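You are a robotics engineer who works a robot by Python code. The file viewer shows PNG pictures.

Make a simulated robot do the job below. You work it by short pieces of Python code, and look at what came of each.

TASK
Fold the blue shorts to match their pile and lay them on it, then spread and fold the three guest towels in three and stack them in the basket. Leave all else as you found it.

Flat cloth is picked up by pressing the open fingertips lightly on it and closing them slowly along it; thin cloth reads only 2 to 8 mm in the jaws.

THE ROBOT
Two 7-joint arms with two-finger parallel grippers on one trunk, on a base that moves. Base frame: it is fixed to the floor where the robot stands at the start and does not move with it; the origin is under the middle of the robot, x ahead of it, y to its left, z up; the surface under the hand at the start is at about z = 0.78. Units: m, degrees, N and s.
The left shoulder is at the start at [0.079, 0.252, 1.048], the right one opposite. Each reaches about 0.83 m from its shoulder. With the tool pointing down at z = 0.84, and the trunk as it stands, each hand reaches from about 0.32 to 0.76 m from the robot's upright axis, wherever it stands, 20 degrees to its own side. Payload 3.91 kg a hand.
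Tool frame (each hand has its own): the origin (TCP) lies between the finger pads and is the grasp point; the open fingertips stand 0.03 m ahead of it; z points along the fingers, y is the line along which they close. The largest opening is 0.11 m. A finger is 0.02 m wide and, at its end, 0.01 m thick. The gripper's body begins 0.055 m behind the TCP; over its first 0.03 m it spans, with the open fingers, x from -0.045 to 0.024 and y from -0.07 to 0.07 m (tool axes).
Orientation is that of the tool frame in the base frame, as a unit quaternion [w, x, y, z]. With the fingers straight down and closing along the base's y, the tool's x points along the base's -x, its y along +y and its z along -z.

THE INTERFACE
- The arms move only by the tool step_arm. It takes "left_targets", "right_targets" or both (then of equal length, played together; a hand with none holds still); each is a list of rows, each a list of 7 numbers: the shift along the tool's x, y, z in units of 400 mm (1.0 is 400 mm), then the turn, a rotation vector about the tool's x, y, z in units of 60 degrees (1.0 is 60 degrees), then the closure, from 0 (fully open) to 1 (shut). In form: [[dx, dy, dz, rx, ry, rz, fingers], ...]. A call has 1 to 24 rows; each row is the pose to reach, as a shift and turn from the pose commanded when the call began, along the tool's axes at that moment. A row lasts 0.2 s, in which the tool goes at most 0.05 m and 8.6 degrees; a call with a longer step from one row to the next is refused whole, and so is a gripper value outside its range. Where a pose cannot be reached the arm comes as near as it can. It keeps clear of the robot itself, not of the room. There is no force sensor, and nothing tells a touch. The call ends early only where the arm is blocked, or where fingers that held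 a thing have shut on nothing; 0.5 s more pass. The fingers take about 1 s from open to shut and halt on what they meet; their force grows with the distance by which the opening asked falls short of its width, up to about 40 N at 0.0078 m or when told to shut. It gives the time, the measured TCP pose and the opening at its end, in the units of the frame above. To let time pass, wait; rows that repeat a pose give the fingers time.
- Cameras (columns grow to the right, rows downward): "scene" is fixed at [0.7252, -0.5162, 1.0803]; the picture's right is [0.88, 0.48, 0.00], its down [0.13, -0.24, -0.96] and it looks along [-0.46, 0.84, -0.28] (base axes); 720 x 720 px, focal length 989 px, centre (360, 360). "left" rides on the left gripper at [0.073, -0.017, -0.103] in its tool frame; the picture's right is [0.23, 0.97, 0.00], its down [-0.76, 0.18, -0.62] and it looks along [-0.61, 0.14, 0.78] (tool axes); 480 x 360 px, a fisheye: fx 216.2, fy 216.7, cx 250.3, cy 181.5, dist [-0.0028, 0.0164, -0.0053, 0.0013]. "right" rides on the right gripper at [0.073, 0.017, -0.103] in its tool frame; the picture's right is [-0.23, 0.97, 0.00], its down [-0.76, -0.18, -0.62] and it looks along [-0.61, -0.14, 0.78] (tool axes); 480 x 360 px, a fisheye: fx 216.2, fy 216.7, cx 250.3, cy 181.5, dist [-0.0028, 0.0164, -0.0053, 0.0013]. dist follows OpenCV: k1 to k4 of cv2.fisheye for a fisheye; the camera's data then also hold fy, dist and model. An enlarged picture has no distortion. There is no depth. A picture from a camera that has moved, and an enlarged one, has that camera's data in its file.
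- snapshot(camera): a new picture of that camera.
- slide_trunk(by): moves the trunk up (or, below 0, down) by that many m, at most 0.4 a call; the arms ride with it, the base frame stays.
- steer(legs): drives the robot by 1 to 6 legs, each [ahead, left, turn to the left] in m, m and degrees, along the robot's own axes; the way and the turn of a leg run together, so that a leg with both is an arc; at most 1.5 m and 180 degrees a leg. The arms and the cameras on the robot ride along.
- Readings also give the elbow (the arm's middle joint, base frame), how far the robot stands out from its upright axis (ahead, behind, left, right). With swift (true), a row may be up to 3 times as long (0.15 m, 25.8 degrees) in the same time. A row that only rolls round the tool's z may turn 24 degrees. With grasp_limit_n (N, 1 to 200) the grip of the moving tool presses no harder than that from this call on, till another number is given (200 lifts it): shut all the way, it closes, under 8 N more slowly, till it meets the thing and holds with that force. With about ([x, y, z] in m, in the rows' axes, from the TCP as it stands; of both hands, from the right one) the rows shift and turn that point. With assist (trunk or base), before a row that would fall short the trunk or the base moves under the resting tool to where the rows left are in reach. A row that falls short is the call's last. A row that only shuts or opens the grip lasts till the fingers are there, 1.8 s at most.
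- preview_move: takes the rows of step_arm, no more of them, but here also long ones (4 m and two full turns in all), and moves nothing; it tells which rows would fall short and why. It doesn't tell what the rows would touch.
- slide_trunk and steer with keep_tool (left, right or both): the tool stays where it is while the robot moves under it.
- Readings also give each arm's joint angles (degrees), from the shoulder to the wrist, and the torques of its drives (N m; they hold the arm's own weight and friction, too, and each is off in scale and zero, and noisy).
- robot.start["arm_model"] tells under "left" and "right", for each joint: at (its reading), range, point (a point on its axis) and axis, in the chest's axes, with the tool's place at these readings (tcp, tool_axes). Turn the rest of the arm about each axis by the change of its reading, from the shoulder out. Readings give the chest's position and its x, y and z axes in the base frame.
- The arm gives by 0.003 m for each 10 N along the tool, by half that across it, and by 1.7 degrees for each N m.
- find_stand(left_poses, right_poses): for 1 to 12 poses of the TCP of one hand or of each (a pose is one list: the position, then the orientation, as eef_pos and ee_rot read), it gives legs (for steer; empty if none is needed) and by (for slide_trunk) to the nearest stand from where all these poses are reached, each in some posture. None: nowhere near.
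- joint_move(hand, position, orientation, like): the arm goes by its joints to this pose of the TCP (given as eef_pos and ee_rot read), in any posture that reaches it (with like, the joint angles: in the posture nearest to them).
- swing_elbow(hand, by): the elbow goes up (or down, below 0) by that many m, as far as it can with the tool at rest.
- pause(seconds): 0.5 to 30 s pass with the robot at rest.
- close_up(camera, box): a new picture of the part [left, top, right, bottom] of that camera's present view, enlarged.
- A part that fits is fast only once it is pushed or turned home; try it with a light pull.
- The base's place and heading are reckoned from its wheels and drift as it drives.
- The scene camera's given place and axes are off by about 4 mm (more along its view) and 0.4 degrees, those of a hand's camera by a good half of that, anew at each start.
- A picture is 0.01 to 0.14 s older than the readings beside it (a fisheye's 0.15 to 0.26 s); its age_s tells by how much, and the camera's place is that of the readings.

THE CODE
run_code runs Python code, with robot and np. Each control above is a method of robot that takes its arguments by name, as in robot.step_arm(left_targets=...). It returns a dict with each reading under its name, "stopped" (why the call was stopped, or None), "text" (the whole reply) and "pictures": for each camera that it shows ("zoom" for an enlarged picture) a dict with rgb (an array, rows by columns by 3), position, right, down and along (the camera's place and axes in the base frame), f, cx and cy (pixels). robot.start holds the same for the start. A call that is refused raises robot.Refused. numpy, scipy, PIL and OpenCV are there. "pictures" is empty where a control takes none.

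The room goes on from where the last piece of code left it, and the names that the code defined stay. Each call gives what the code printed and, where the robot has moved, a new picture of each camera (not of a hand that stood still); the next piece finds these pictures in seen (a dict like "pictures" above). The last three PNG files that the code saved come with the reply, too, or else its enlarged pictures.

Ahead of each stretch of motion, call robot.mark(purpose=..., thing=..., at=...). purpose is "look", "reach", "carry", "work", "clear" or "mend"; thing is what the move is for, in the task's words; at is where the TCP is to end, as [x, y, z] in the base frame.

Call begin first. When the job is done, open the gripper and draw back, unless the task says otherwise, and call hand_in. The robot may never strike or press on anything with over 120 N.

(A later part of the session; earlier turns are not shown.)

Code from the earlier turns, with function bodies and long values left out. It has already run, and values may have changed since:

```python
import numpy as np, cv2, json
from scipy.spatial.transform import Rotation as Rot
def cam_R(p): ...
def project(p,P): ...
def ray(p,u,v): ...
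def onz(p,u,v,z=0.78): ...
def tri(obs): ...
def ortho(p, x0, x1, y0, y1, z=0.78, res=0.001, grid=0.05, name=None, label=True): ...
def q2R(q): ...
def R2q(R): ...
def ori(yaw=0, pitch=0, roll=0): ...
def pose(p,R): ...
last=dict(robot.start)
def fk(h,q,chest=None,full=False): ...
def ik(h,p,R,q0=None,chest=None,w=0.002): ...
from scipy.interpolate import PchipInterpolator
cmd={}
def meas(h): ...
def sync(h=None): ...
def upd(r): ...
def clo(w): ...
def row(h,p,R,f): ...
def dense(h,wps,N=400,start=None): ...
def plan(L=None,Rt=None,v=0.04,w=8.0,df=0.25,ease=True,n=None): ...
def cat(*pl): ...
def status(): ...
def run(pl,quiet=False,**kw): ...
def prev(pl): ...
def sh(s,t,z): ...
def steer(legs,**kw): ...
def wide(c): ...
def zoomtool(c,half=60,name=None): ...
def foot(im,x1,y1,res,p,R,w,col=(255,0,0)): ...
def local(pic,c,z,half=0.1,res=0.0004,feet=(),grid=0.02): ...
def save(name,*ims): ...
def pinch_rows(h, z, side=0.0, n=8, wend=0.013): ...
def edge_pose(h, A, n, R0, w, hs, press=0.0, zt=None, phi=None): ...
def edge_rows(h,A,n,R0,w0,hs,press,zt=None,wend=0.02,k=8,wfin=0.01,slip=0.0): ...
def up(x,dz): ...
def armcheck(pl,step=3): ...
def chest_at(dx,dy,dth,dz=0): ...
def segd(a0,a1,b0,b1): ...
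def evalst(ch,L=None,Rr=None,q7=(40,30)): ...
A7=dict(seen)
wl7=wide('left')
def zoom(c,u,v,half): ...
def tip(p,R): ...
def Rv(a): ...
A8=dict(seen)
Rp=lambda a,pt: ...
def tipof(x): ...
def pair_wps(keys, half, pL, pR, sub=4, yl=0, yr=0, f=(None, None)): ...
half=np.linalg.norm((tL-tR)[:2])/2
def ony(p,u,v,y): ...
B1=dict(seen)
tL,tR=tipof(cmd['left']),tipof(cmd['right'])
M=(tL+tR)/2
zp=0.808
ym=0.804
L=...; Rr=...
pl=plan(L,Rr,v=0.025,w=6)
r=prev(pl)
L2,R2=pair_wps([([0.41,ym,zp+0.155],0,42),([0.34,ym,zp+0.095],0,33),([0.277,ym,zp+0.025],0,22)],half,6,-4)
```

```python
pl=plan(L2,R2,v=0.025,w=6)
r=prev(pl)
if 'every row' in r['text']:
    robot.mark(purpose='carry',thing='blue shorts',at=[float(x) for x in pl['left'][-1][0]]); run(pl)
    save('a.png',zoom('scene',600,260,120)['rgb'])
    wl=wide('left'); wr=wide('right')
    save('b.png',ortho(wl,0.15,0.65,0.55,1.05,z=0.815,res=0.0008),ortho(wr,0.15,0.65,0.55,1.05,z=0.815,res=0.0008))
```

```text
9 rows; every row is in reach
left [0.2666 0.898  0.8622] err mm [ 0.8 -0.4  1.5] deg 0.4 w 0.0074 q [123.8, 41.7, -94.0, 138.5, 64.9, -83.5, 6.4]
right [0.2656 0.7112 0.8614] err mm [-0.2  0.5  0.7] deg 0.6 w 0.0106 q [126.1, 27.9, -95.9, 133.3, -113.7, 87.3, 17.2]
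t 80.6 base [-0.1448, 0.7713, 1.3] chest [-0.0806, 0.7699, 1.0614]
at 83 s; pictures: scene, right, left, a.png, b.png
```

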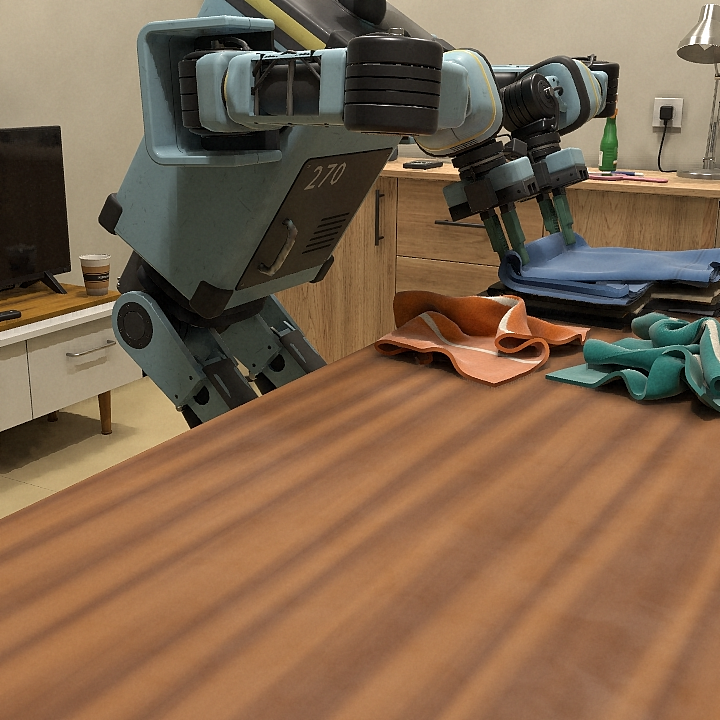

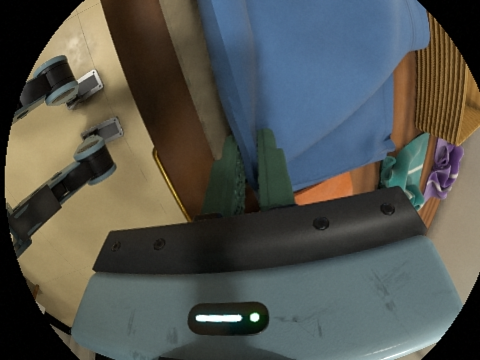

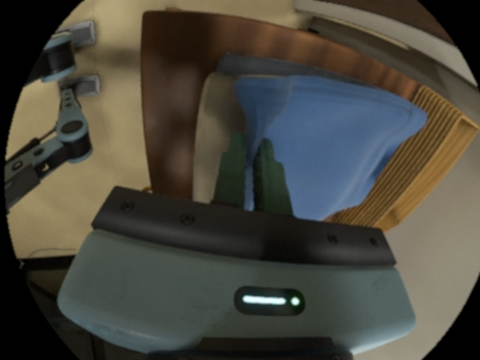

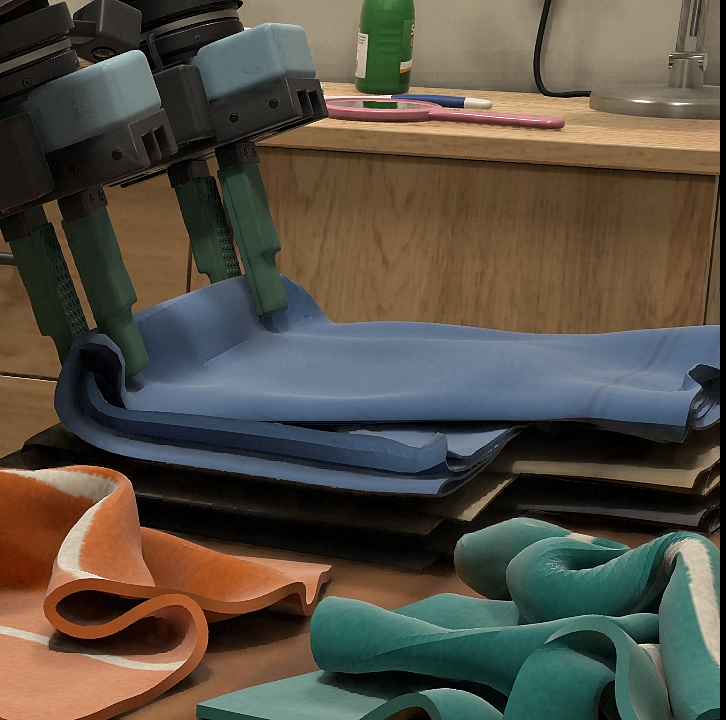

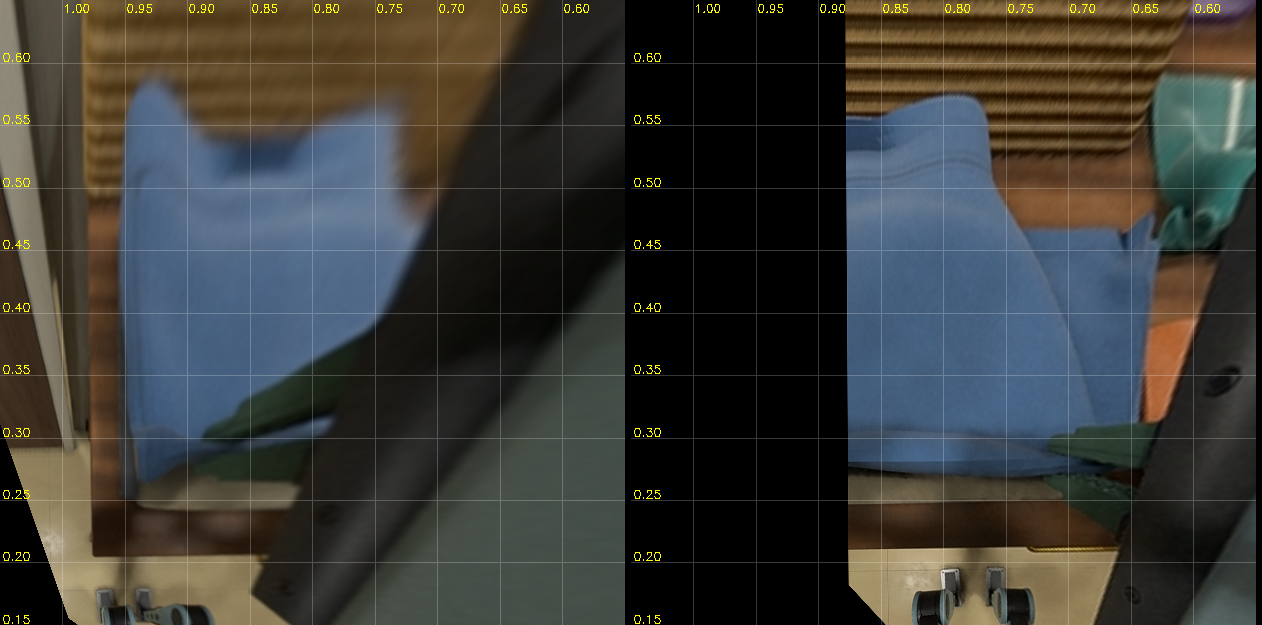

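```python
def P2(x,z,lean,w,dy=0):
    out=[]
    for sg,pt in ((1,6),(-1,-4)):
        R=Rot.from_euler('y',-lean,degrees=True)*ori(-90,pt); out.append((tip([x,ym+sg*(half+dy),z],R),R,clo(w)))
    return out
ws=[P2(0.262,zp+0.029,19,0.04),P2(0.236,zp+0.038,12,0.05),P2(0.24,zp+0.09,8,0.05),P2(0.29,zp+0.17,8,0.05,0.01)]
pl=plan([w[0] for w in ws],[w[1] for w in ws],v=0.025,df=0.17)
r=prev(pl)
if 'every row' in r['text']:
    robot.mark(purpose='clear',thing='blue shorts',at=[float(x) for x in pl['left'][-1][0]]); run(pl)
    save('a.png',zoom('scene',600,260,120)['rgb'])
    wl=wide('left'); wr=wide('right')
    save('b.png',ortho(wl,0.15,0.65,0.55,1.05,z=0.82,res=0.0008),ortho(wr,0.15,0.65,0.55,1.05,z=0.82,res=0.0008))
```

```text
11 rows; every row is in reach
left [0.2857 0.9092 1.0077] err mm [-0.1  0.8  0.2] deg 0.1 w 0.0496 q [137.9, 40.6, -79.6, 120.4, 103.3, -93.8, -9.6]
right [0.2854 0.701  1.0081] err mm [-0.4  0.3  0.5] deg 0.3 w 0.0498 q [137.0, 29.4, -78.4, 116.5, -78.5, 96.6, -0.4]
t 87.4 base [-0.1448, 0.7713, 1.3] chest [-0.0809, 0.7701, 1.0604]
at 87 s; pictures: scene, right, left, a.png, b.png
```

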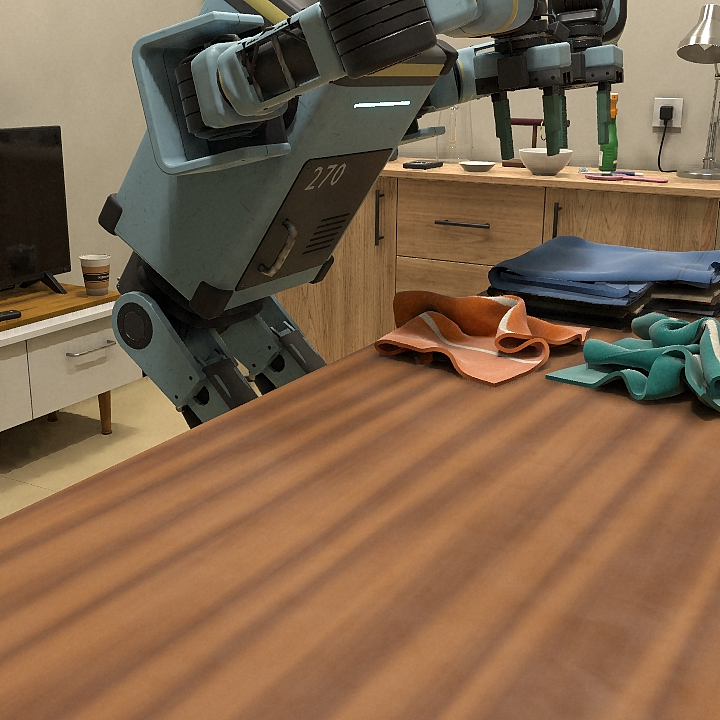

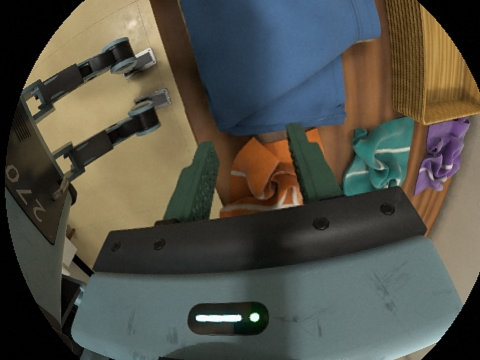

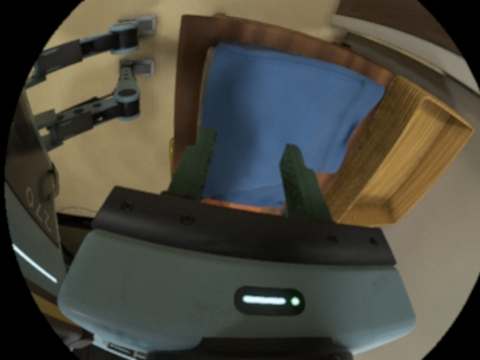

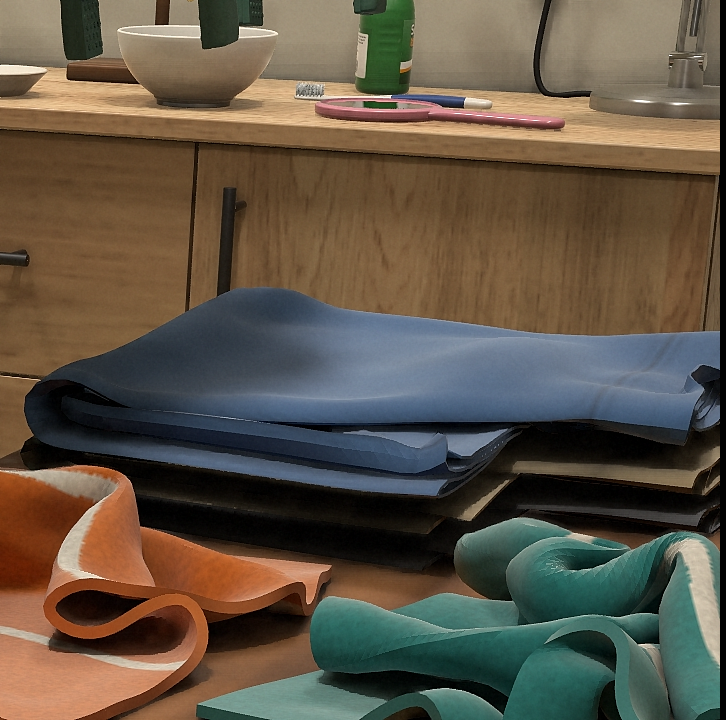

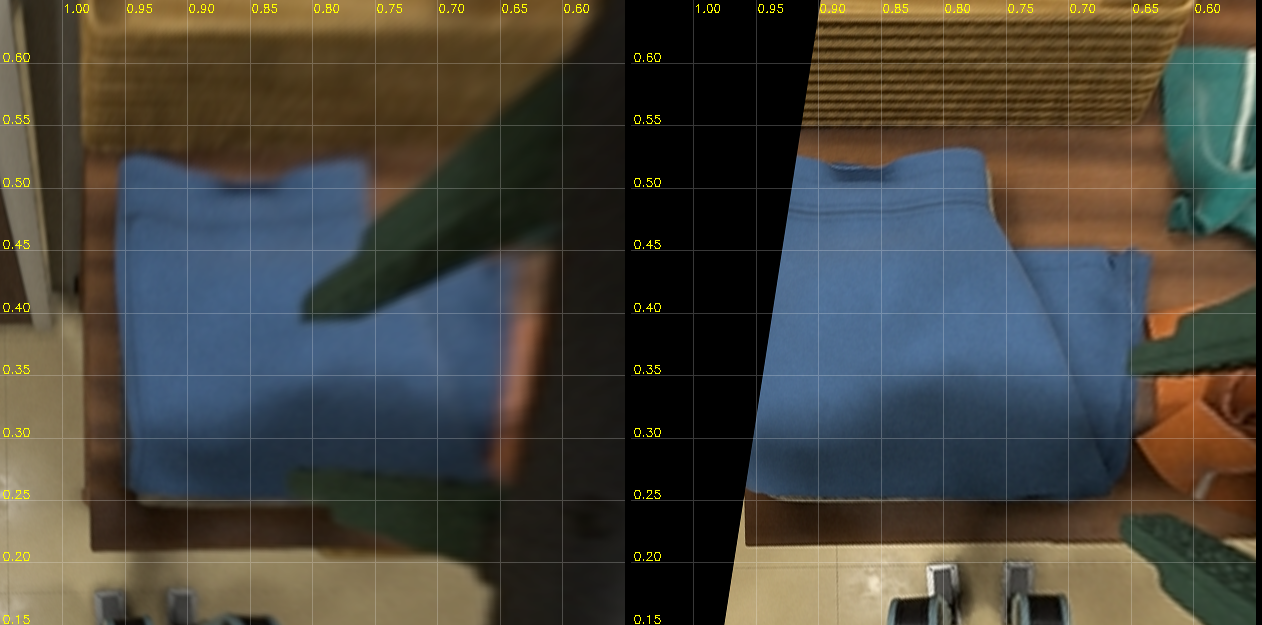

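```python
B2=dict(seen)
zo=zoom('right',272,172,55); zt_=zoom('right',380,155,45); zpu=zoom('right',440,155,40)
save('a.png',zo['rgb'],zt_['rgb'],zpu['rgb'])
so=zoom('scene',482,335,115); st_=zoom('scene',630,350,90)
save('b.png',so['rgb'],st_['rgb'])
save('c.png',ortho(wl7,0.17,0.67,0.3,0.7,z=0.795,res=0.0006),ortho(A8['right'],0.4,0.9,0.3,0.7,z=0.795,res=0.0006))
```

```text
at 87 s; pictures: a.png, b.png, c.png
```

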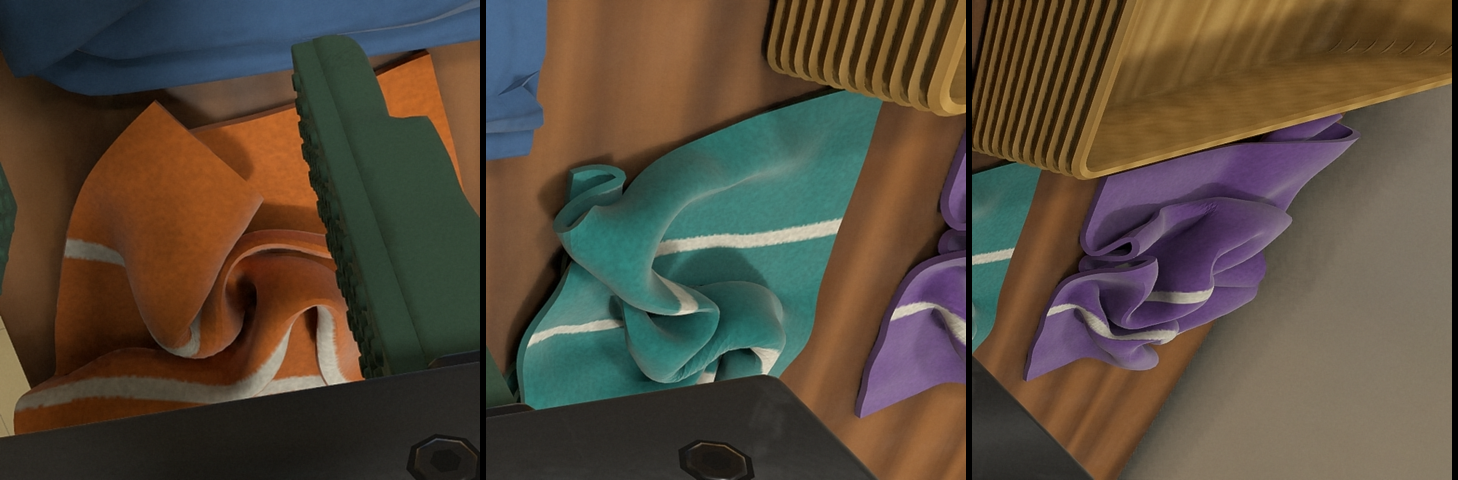

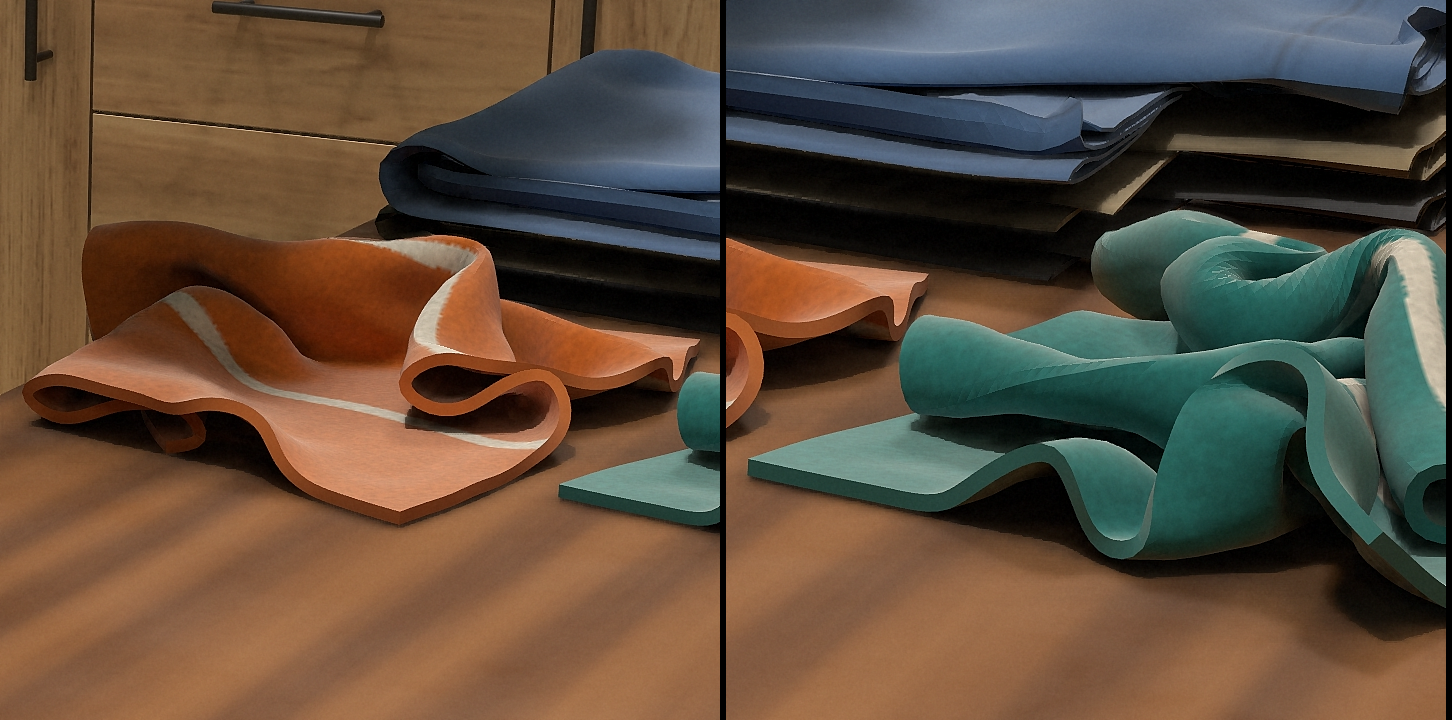

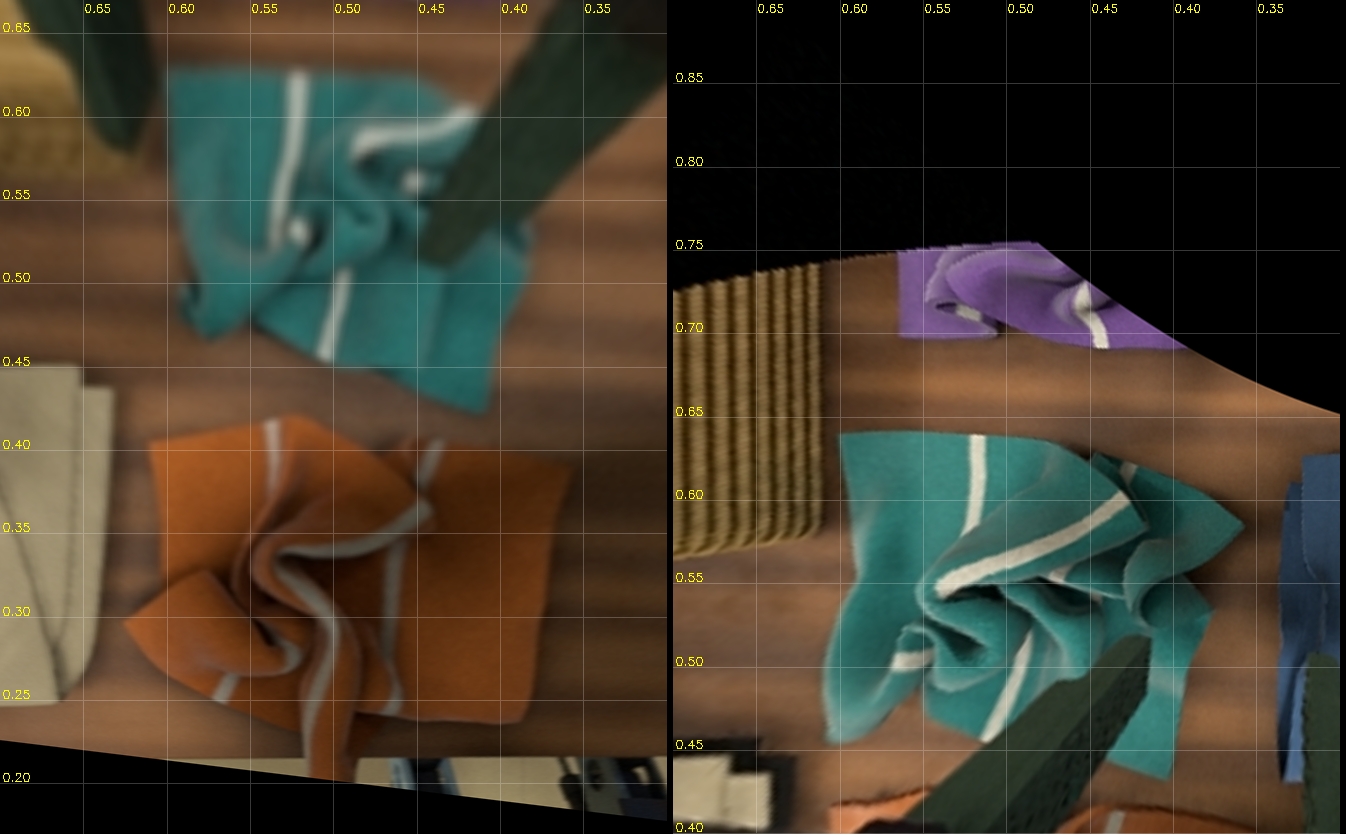

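```python
robot.mark(purpose='reach',thing='orange guest towel',at=[0.39,0.60,0.815])
steer([[0.095,-0.285,-1.3]])
C1=dict(seen) if 0 else {c:robot.snapshot(camera=c)['pictures'][c] for c in ('left','right','scene')}
save('a.png',ortho(C1['left'],0.17,0.67,0.28,0.72,z=0.786,res=0.0007),ortho(C1['right'],0.17,0.67,0.28,0.72,z=0.786,res=0.0007))
```

```text
left [0.386  0.6193 1.0075] err mm [0. 0. 0.] deg 0.0 w 0.0496 q [137.9, 40.6, -79.6, 120.4, 103.2, -93.8, -9.6]
right [0.3793 0.4112 1.0081] err mm [0. 0. 0.] deg 0.0 w 0.0498 q [137.0, 29.4, -78.4, 116.5, -78.6, 96.5, -0.4]
t 90.6 base [-0.0461, 0.4926, -0.5] chest [0.0153, 0.4915, 1.0605]
at 91 s; pictures: scene, right, left, a.png
```

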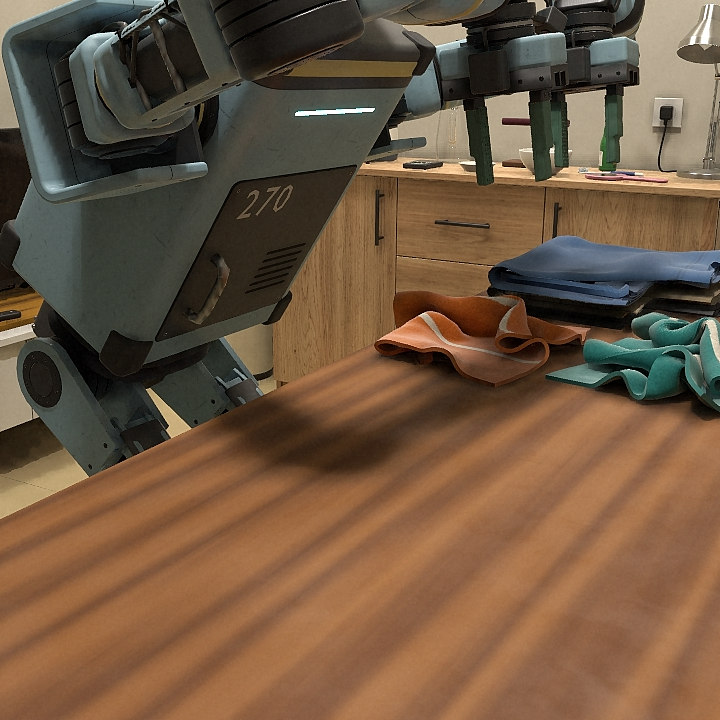

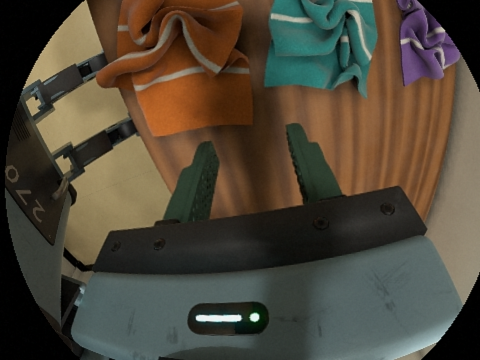

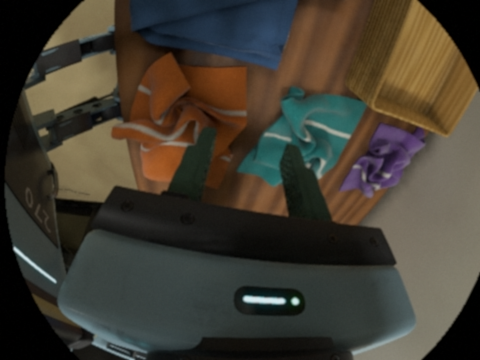

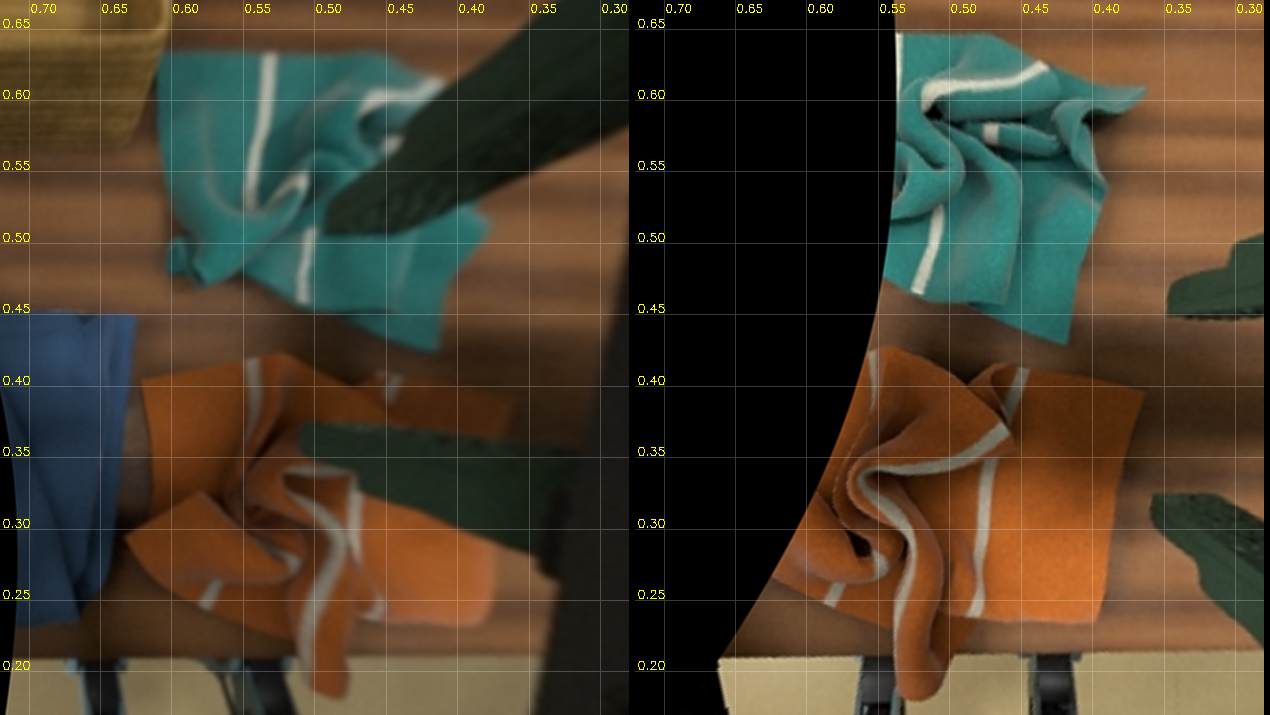

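```python
z1=zoom('left',228,88,40); z2=zoom('scene',560,335,60)
save('a.png',z1['rgb'],z2['rgb'])
print('O3',tri([(C1['left'],247,67),(C1['scene'],590,328),(zo,430,53)]))
print('O3 hands only',tri([(C1['left'],247,67),(zo,430,53),(A7['left'],290,50)]))
print('O1',tri([(C1['right'],253,124),(C1['scene'],495,382)]), onz(C1['right'],253,124,0.786))
print('O4',tri([(C1['left'],170,53),(zo,156,101)]))
```

```text
O3 (array([0.40983933, 0.62164952, 0.78664183]), array([0.0039, 0.0021, 0.002 ]))
O3 hands only (array([0.41022917, 0.6162351 , 0.77577237]), array([0.0033, 0.0056, 0.0041]))
O1 (array([0.39501791, 0.36297305, 0.78721452]), array([0.0026, 0.0026])) [0.39748183 0.36346372 0.786     ]
O4 (array([0.29937651, 0.63776057, 0.80674402]), array([0.0018, 0.0018]))
at 91 s; pictures: a.png
```

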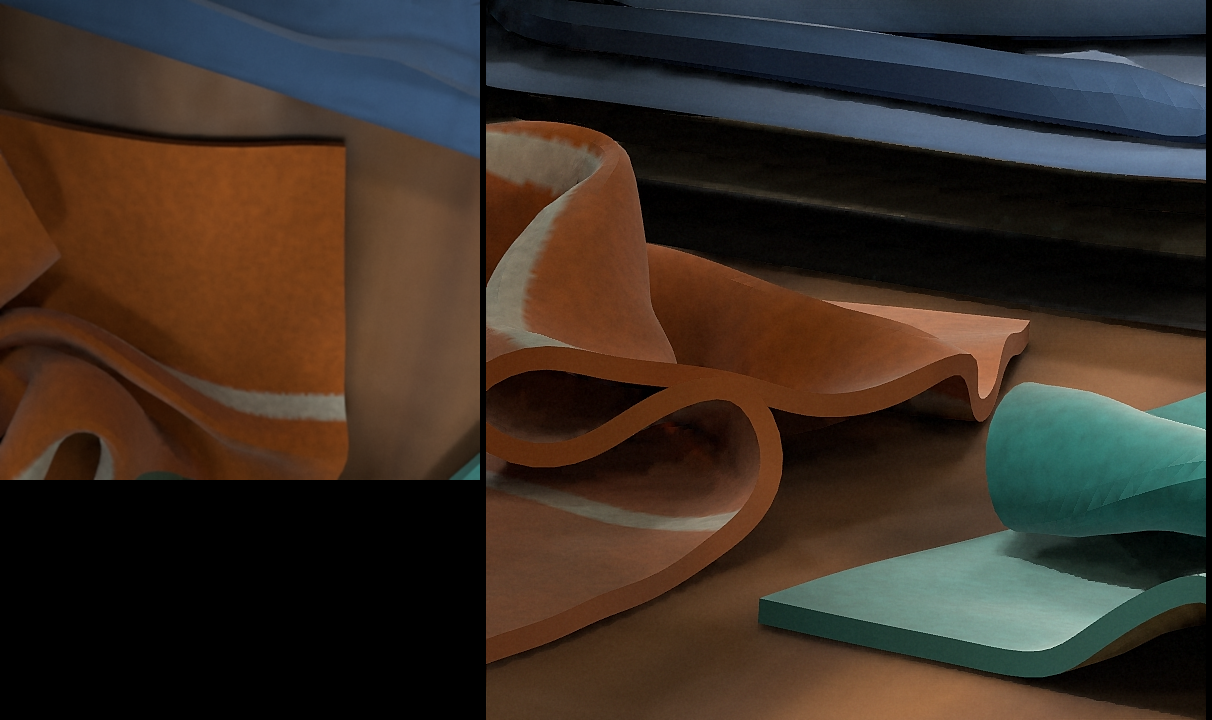

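```python
def unit(v): v=np.array(v,float); return v/np.linalg.norm(v)
def yaw_for(n,near):
    a=np.degrees(np.arctan2(n[1],n[0]))-90
    return a+180*np.round((near-a)/180)
class G:
    def __init__(s,h,corner,along,n_hint,near_yaw,ins=0.02,depth=0.038,w0=0.054,hs=0.004,pitch=0):
        a=unit(along); n=np.array([-a[1],a[0]]); n*=np.sign(n@np.array(n_hint))
        s.h=h; s.n=n; s.A=np.array(corner[:2])+a*ins+n*depth; s.w0=w0; s.hs=hs
        s.R0=ori(yaw_for(n,near_yaw),pitch); s.e=edge_pose(h,s.A,n,s.R0,w0,hs)
    def rows(s,press,k=7,wend=0.016,wfin=0.009,slip=0.002): return edge_rows(s.h,s.A,s.n,s.R0,s.w0,s.hs,press,wend=wend,k=k,wfin=wfin,slip=slip)
    def feet(s): return [(s.e[0],s.e[1],s.w0)]
gl=G('left',[0.406,0.620],[0.158,-0.987],[-1,0],-90); gr=G('right',[0.396,0.364],[0.183,0.983],[-1,0],-90)
pl=plan([up(gl.e,0.03)],[up(gr.e,0.03)],v=0.035)
r=prev(pl)
def check(gs,z=0.786,name='a.png',half=0.1):
    ims=[]
    for g in gs:
        p=robot.snapshot(camera=g.h)['pictures'][g.h]; ims.append(local(p,g.A,z,half=half,res=0.0004,feet=g.feet()))
    save(name,*ims)
if 'every row' in r['text']:
    robot.mark(purpose='reach',thing='orange guest towel',at=[float(x) for x in gl.e[0]]); run(pl); check([gl,gr])
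```

```text
6 rows; every row is in reach
left [0.4008 0.5984 0.8428] err mm [ 0.7 -0.4 -0.4] deg 0.2 w 0.0526 q [122.7, 33.3, -93.0, 112.8, 92.4, -87.3, -0.9]
right [0.3909 0.3844 0.8446] err mm [ 0.3 -0.9 -1.1] deg 0.3 w 0.0526 q [120.6, 32.2, -90.2, 113.7, -88.6, 89.4, 1.5]
t 92.2 base [-0.046, 0.4923, -0.5] chest [0.0155, 0.4907, 1.0616]
at 92 s; pictures: scene, right, left, a.png
```

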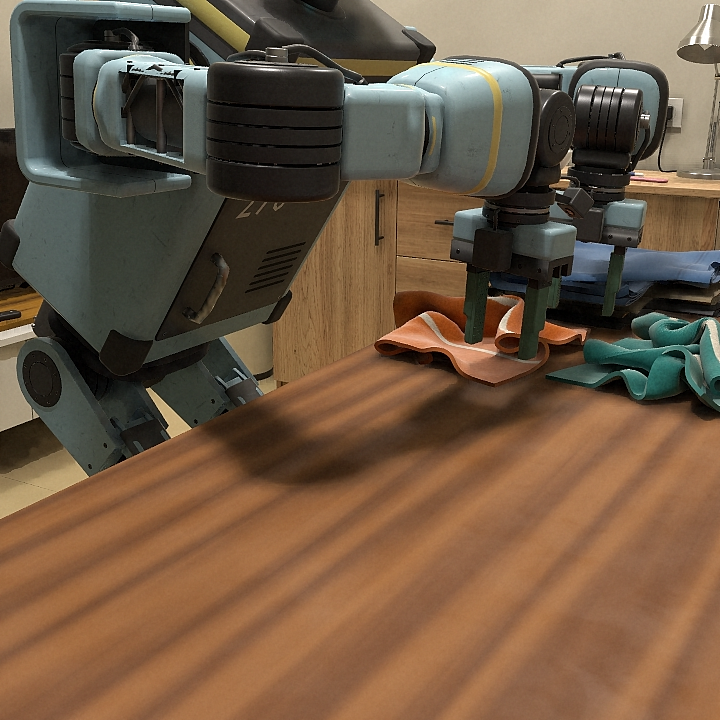

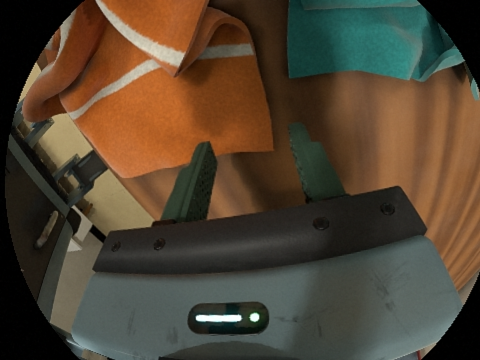

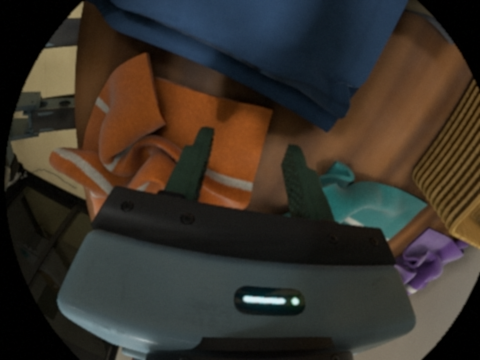

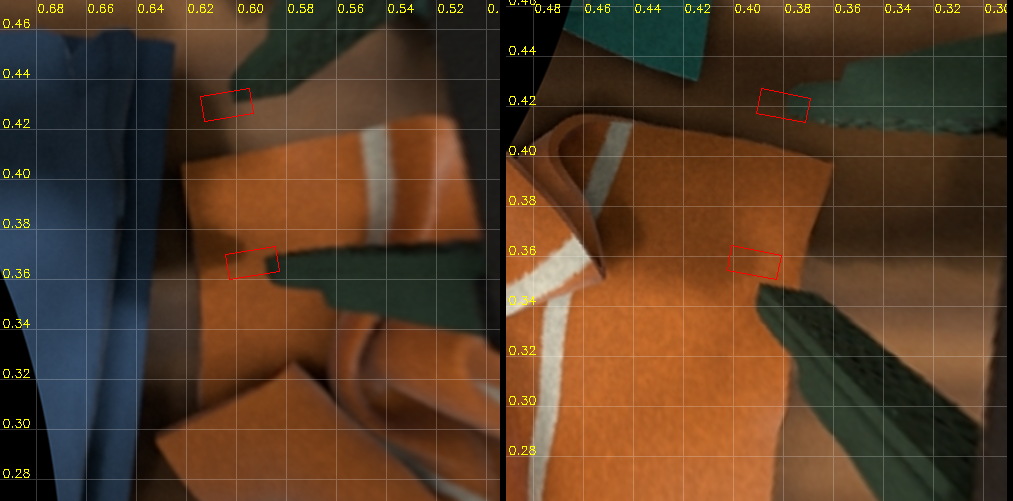

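```python
def touch_close(gs,first=0.0015,limit=20,**kw):
    base={g.h:meas(g.h)[0][2]-cmd[g.h][0][2] for g in gs}
    W={g.h:[up(g.e,0.010),up(g.e,-first)] for g in gs}
    run(plan(W.get('left'),W.get('right'),v=0.012),quiet=True)
    pl={}
    for g in gs:
        give=meas(g.h)[0][2]-cmd[g.h][0][2]
        press=first+(0.0012-give if give>0.0008 else 0.0018)
        print(g.h,'give mm %.1f (free %.1f) press %.1f'%(give*1000,base[g.h]*1000,press*1000))
        pl[g.h]=g.rows(press,**kw)
    return run(pl,grasp_limit_n=limit)
robot.mark(purpose='reach',thing='orange guest towel',at=[float(x) for x in gl.e[0]])
touch_close([gl,gr])
save('a.png',zoomtool('left',70)['rgb'],zoomtool('right',70)['rgb'],cv2.resize(zoom('scene',510,340,80)['rgb'],(480,480)))
```

```text
left give mm 2.4 (free -0.4) press 0.3
right give mm 1.3 (free -1.1) press 1.4
left [0.3829 0.5949 0.8145] err mm [ 0.3 -1.1  2.1] deg 0.2 w 0.0055 q [118.5, 32.9, -93.4, 112.3, 93.3, -86.4, -1.2]
right [0.372  0.3881 0.8151] err mm [-1.2 -0.5  1.3] deg 0.1 w 0.0051 q [116.4, 32.1, -91.0, 113.6, -88.0, 87.9, 1.2]
t 95.7 base [-0.0461, 0.4923, -0.5] chest [0.0149, 0.4909, 1.0617]
at 96 s; pictures: scene, right, left, a.png
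```

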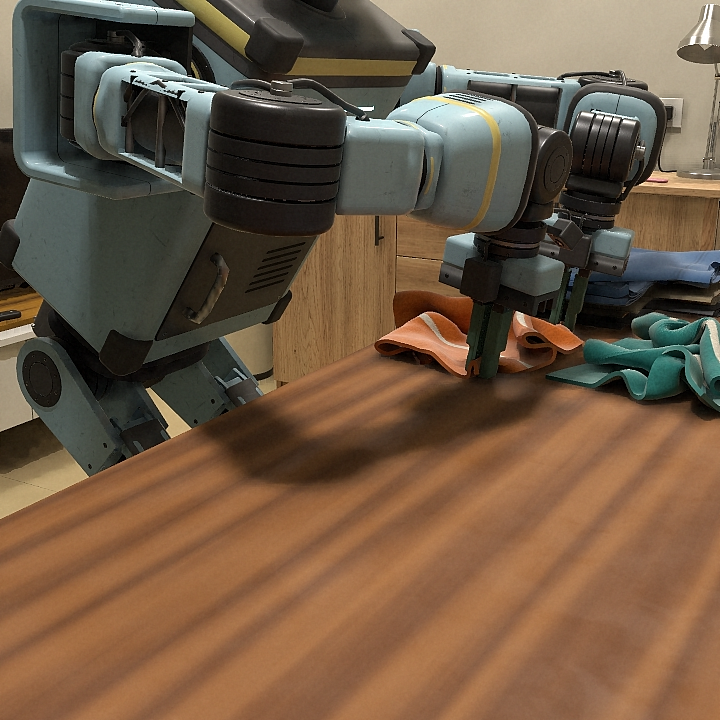

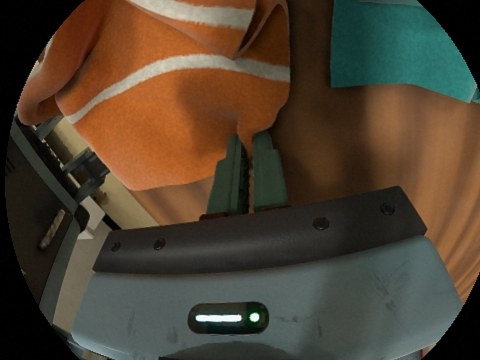

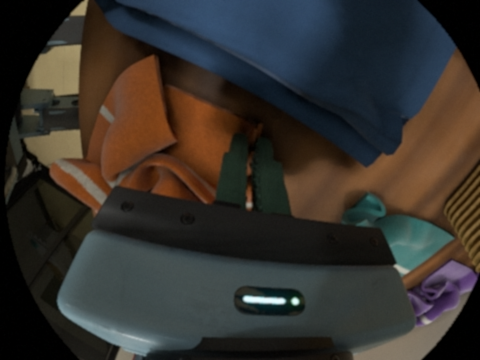

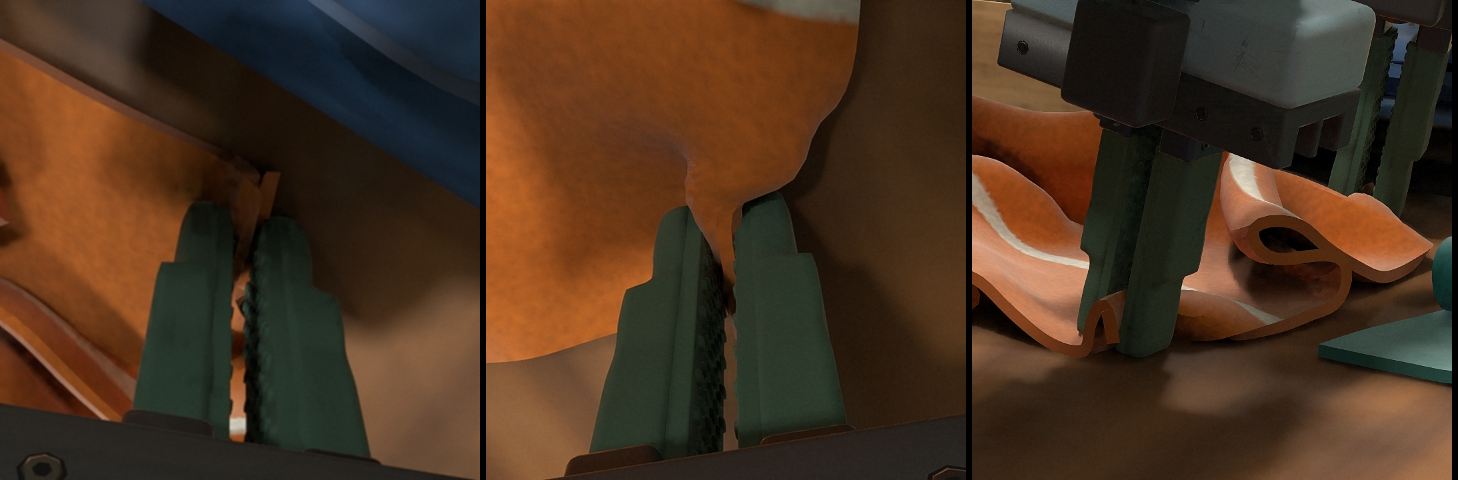

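```python
def PP(mid,half,lean=0,hd=0,w=None,pL=0,pR=0,yl=0,yr=0):
    Rz=Rot.from_euler('z',hd,degrees=True); ln=Rot.from_euler('y',-lean,degrees=True); out=[]
    for sg,pt,yy in ((1,pL,yl),(-1,pR,yr)):
        R=Rz*ln*ori(-90+yy,pt); out.append((tip(np.array(mid,float)+Rz.apply([0,sg*half,0]),R),R,None if w is None else clo(w)))
    return out
def pplan(ws,**kw): return plan([w[0] for w in ws],[w[1] for w in ws],**kw)
def go(pl,purpose,thing,**kw):
    r=prev(pl)
    if 'every row' in r['text']:
        h='left' if 'left' in pl else 'right'
        robot.mark(purpose=purpose,thing=thing,at=[round(float(x),3) for x in pl[h][-1][0]]); return run(pl,**kw)
    print('NOT RUN')
pl=pplan([PP([0.368,0.485,0.86],0.108,-5,yl=6,yr=-7),PP([0.38,0.46,0.98],0.135,3),PP([0.42,0.46,1.10],0.155,15)],v=0.035)
go(pl,'work','orange guest towel')
```

```text
11 rows; every row is in reach
left [0.4125 0.6146 1.1295] err mm [ 0.3 -0.4  0.5] deg 0.2 w 0.0055 q [150.3, 31.9, -75.7, 104.4, 105.9, -107.4, -13.2]
right [0.4126 0.304  1.1288] err mm [ 0.4 -1.  -0.2] deg 0.2 w 0.0057 q [150.8, 40.7, -76.6, 107.0, -73.6, 107.3, -20.5]
t 98.9 base [-0.046, 0.4923, -0.5] chest [0.0157, 0.4906, 1.0605]
at 99 s; pictures: scene, right, left
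```

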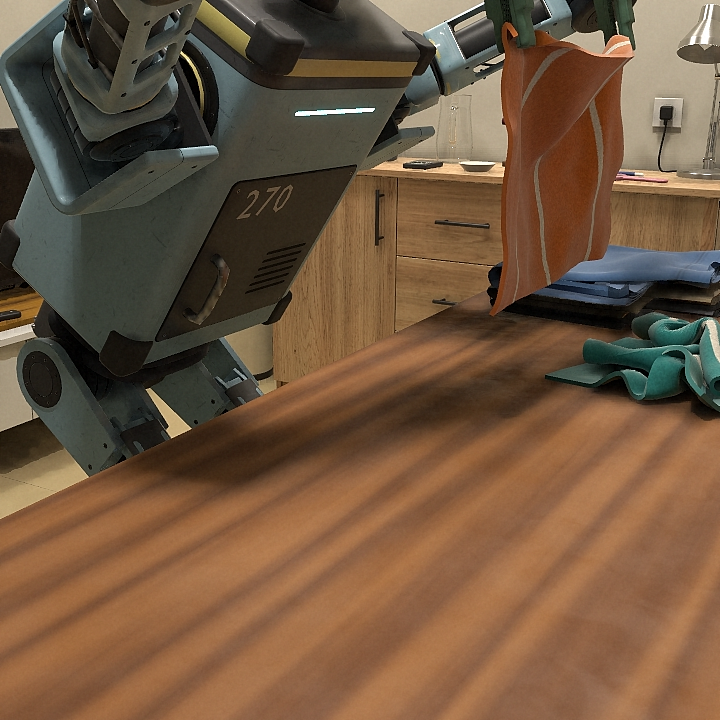

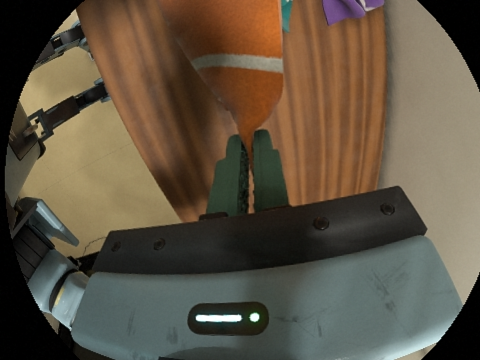

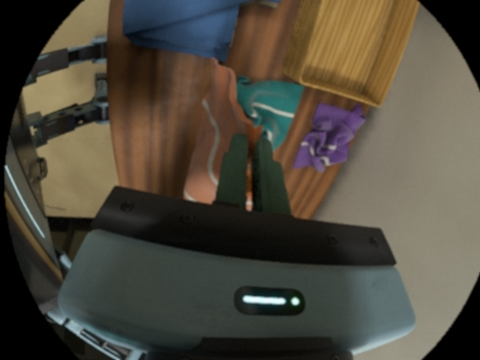

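```python
C2=dict(seen)
z1=zoom('scene',565,165,160); z2=zoom('scene',570,60,75)
save('a.png',z1['rgb'],z2['rgb'])
print(ony(C2['scene'],492,315,0.285),ony(C2['scene'],603,258,0.635),ony(C2['scene'],512,25,0.285),ony(C2['scene'],630,50,0.635))
```

```text
[0.416498   0.285      0.87438658] [0.418204   0.635      0.86964628] [0.42417004 0.285      1.11724589] [0.43222169 0.635      1.10415494]
at 103 s; pictures: a.png
```

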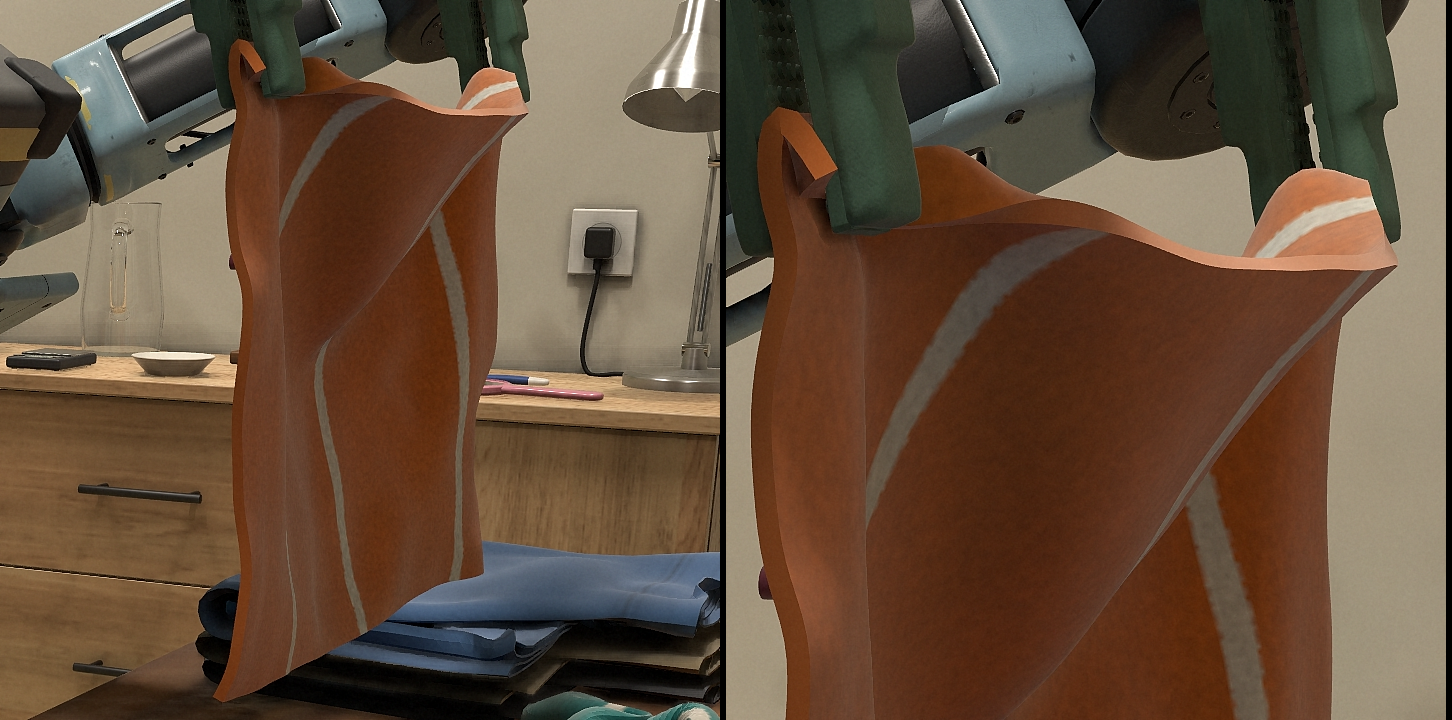

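```python
print(ony(C2['scene'],634,55,0.46))
def simpath(pl,ch,step=3,q0=None):
    qs=q0 or {h:np.array(last[h+'_joint angles']) for h in ('left','right')}
    n=len(next(iter(pl.values())))
    for i in range(n):
        s=''; pts={}
        if i%step and i!=n-1: continue
        for h in pl:
            qs[h],e,a=ik(h,pl[h][i][0],pl[h][i][1],qs[h],ch); s+=f' {h[0]} {np.round(qs[h]).astype(int)} e{e*1000:.0f}'
            P,A,pt=fk(h,qs[h],ch,True); pts[h]=[pt[3],pt[5],P-A[:,2]*0.07]
        if len(pts)==2: s+=' gap %.3f'%min(segd(pts['left'][a],pts['left'][a+1],pts['right'][b],pts['right'][b+1]) for a in(0,1) for b in(0,1))
        print(i,s)
def keyp(keys,sub=4):
    # keys rows: x,y,z,half,lean,heading,pitch-apart
    K=np.array(keys,float); d=np.r_[0,np.cumsum(np.maximum(np.linalg.norm(np.diff(K[:,:3],axis=0),axis=1)/0.04,np.abs(np.diff(K[:,5]))/8)+1e-3)]
    Q=PchipInterpolator(d,K)(np.interp(np.linspace(0,len(K)-1,(len(K)-1)*sub+1),np.arange(len(K)),d))[1:]
    return [PP(k[:3],k[3],k[4],k[5],pL=-k[6],pR=k[6]) for k in Q]
b=last['robot x, y, heading']; by=b[1]; bx=b[0]
for hd in (-80,):
    ws=keyp([[0.42,0.46,1.10,0.155,15,0,0],[bx+0.50,by+0.06,1.07,0.172,0,hd/2,8],[bx+0.49,by+0.135,1.02,0.175,-18,hd,18],[bx+0.505,by+0.03,0.93,0.175,-8,hd,18],[bx+0.525,by-0.10,0.80,0.175,0,hd,18]])
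    pl=pplan(ws,v=0.035,w=7.5); simpath(pl,None); prev(pl)
```

```text
[0.4808545  0.46       1.09600189]
0  l [ 149   33  -76  102  105 -108  -20] e0 r [151  39 -77 107 -73 108 -16] e0 gap 0.310
3  l [ 146   31  -79   83  100 -111  -57] e0 r [154  29 -83 103 -63 110  11] e0 gap 0.301
6  l [ 145   23  -84   65   93 -112  -90] e0 r [156  19 -87  99 -51 104  37] e0 gap 0.279
9  l [ 144   16  -90   56   87 -110 -115] e0 r [155  11 -88  96 -42  93  57] e0 gap 0.228
12  l [ 143   15  -94   63   81 -105 -128] e0 r [152   5 -90  95 -40  76  74] e0 gap 0.177
15  l [ 136    9  -92   61   81  -96 -121] e0 r [150  13 -98 107 -45  75  74] e0 gap 0.182
18  l [ 129   -1  -93   51   78  -87 -118] e0 r [ 147   21 -107  116  -53   74   72] e0 gap 0.180
21  l [ 121  -17  -94   27   77  -77 -123] e0 r [ 143   28 -117  120  -64   72   69] e0 gap 0.162
22  l [ 119  -21  -91   20   74  -75 -126] e1 r [ 142   29 -119  120  -66   71   68] e0 gap 0.154
23 rows; left hand would fall short: row 22, 23 (row 22: the arm would meet the robot's body; short by 0.011 m and 0.0 degrees; no clear posture reaches the last pose from here; it does with the base 0.1 m ahead and 0.0 to the left; it does with the tool turned by [5.0, -30.0, 0.0] degrees about the base axes; with assist the robot looks for a place from which the rows are in reach)
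right hand would fall short: row 4, 5, 6, 7, 8, 9, 10, 11, 12, 13, 14, 15, 16, 17, 18, 19, 20, 21, 22, 23 (row 4: the arm would meet the robot's body; short by 0.017 m and 5.0 degrees; another posture of the arm reaches the last pose; with assist the robot looks for a place from which the rows are in reach)
at 103 s; pictures: scene
```

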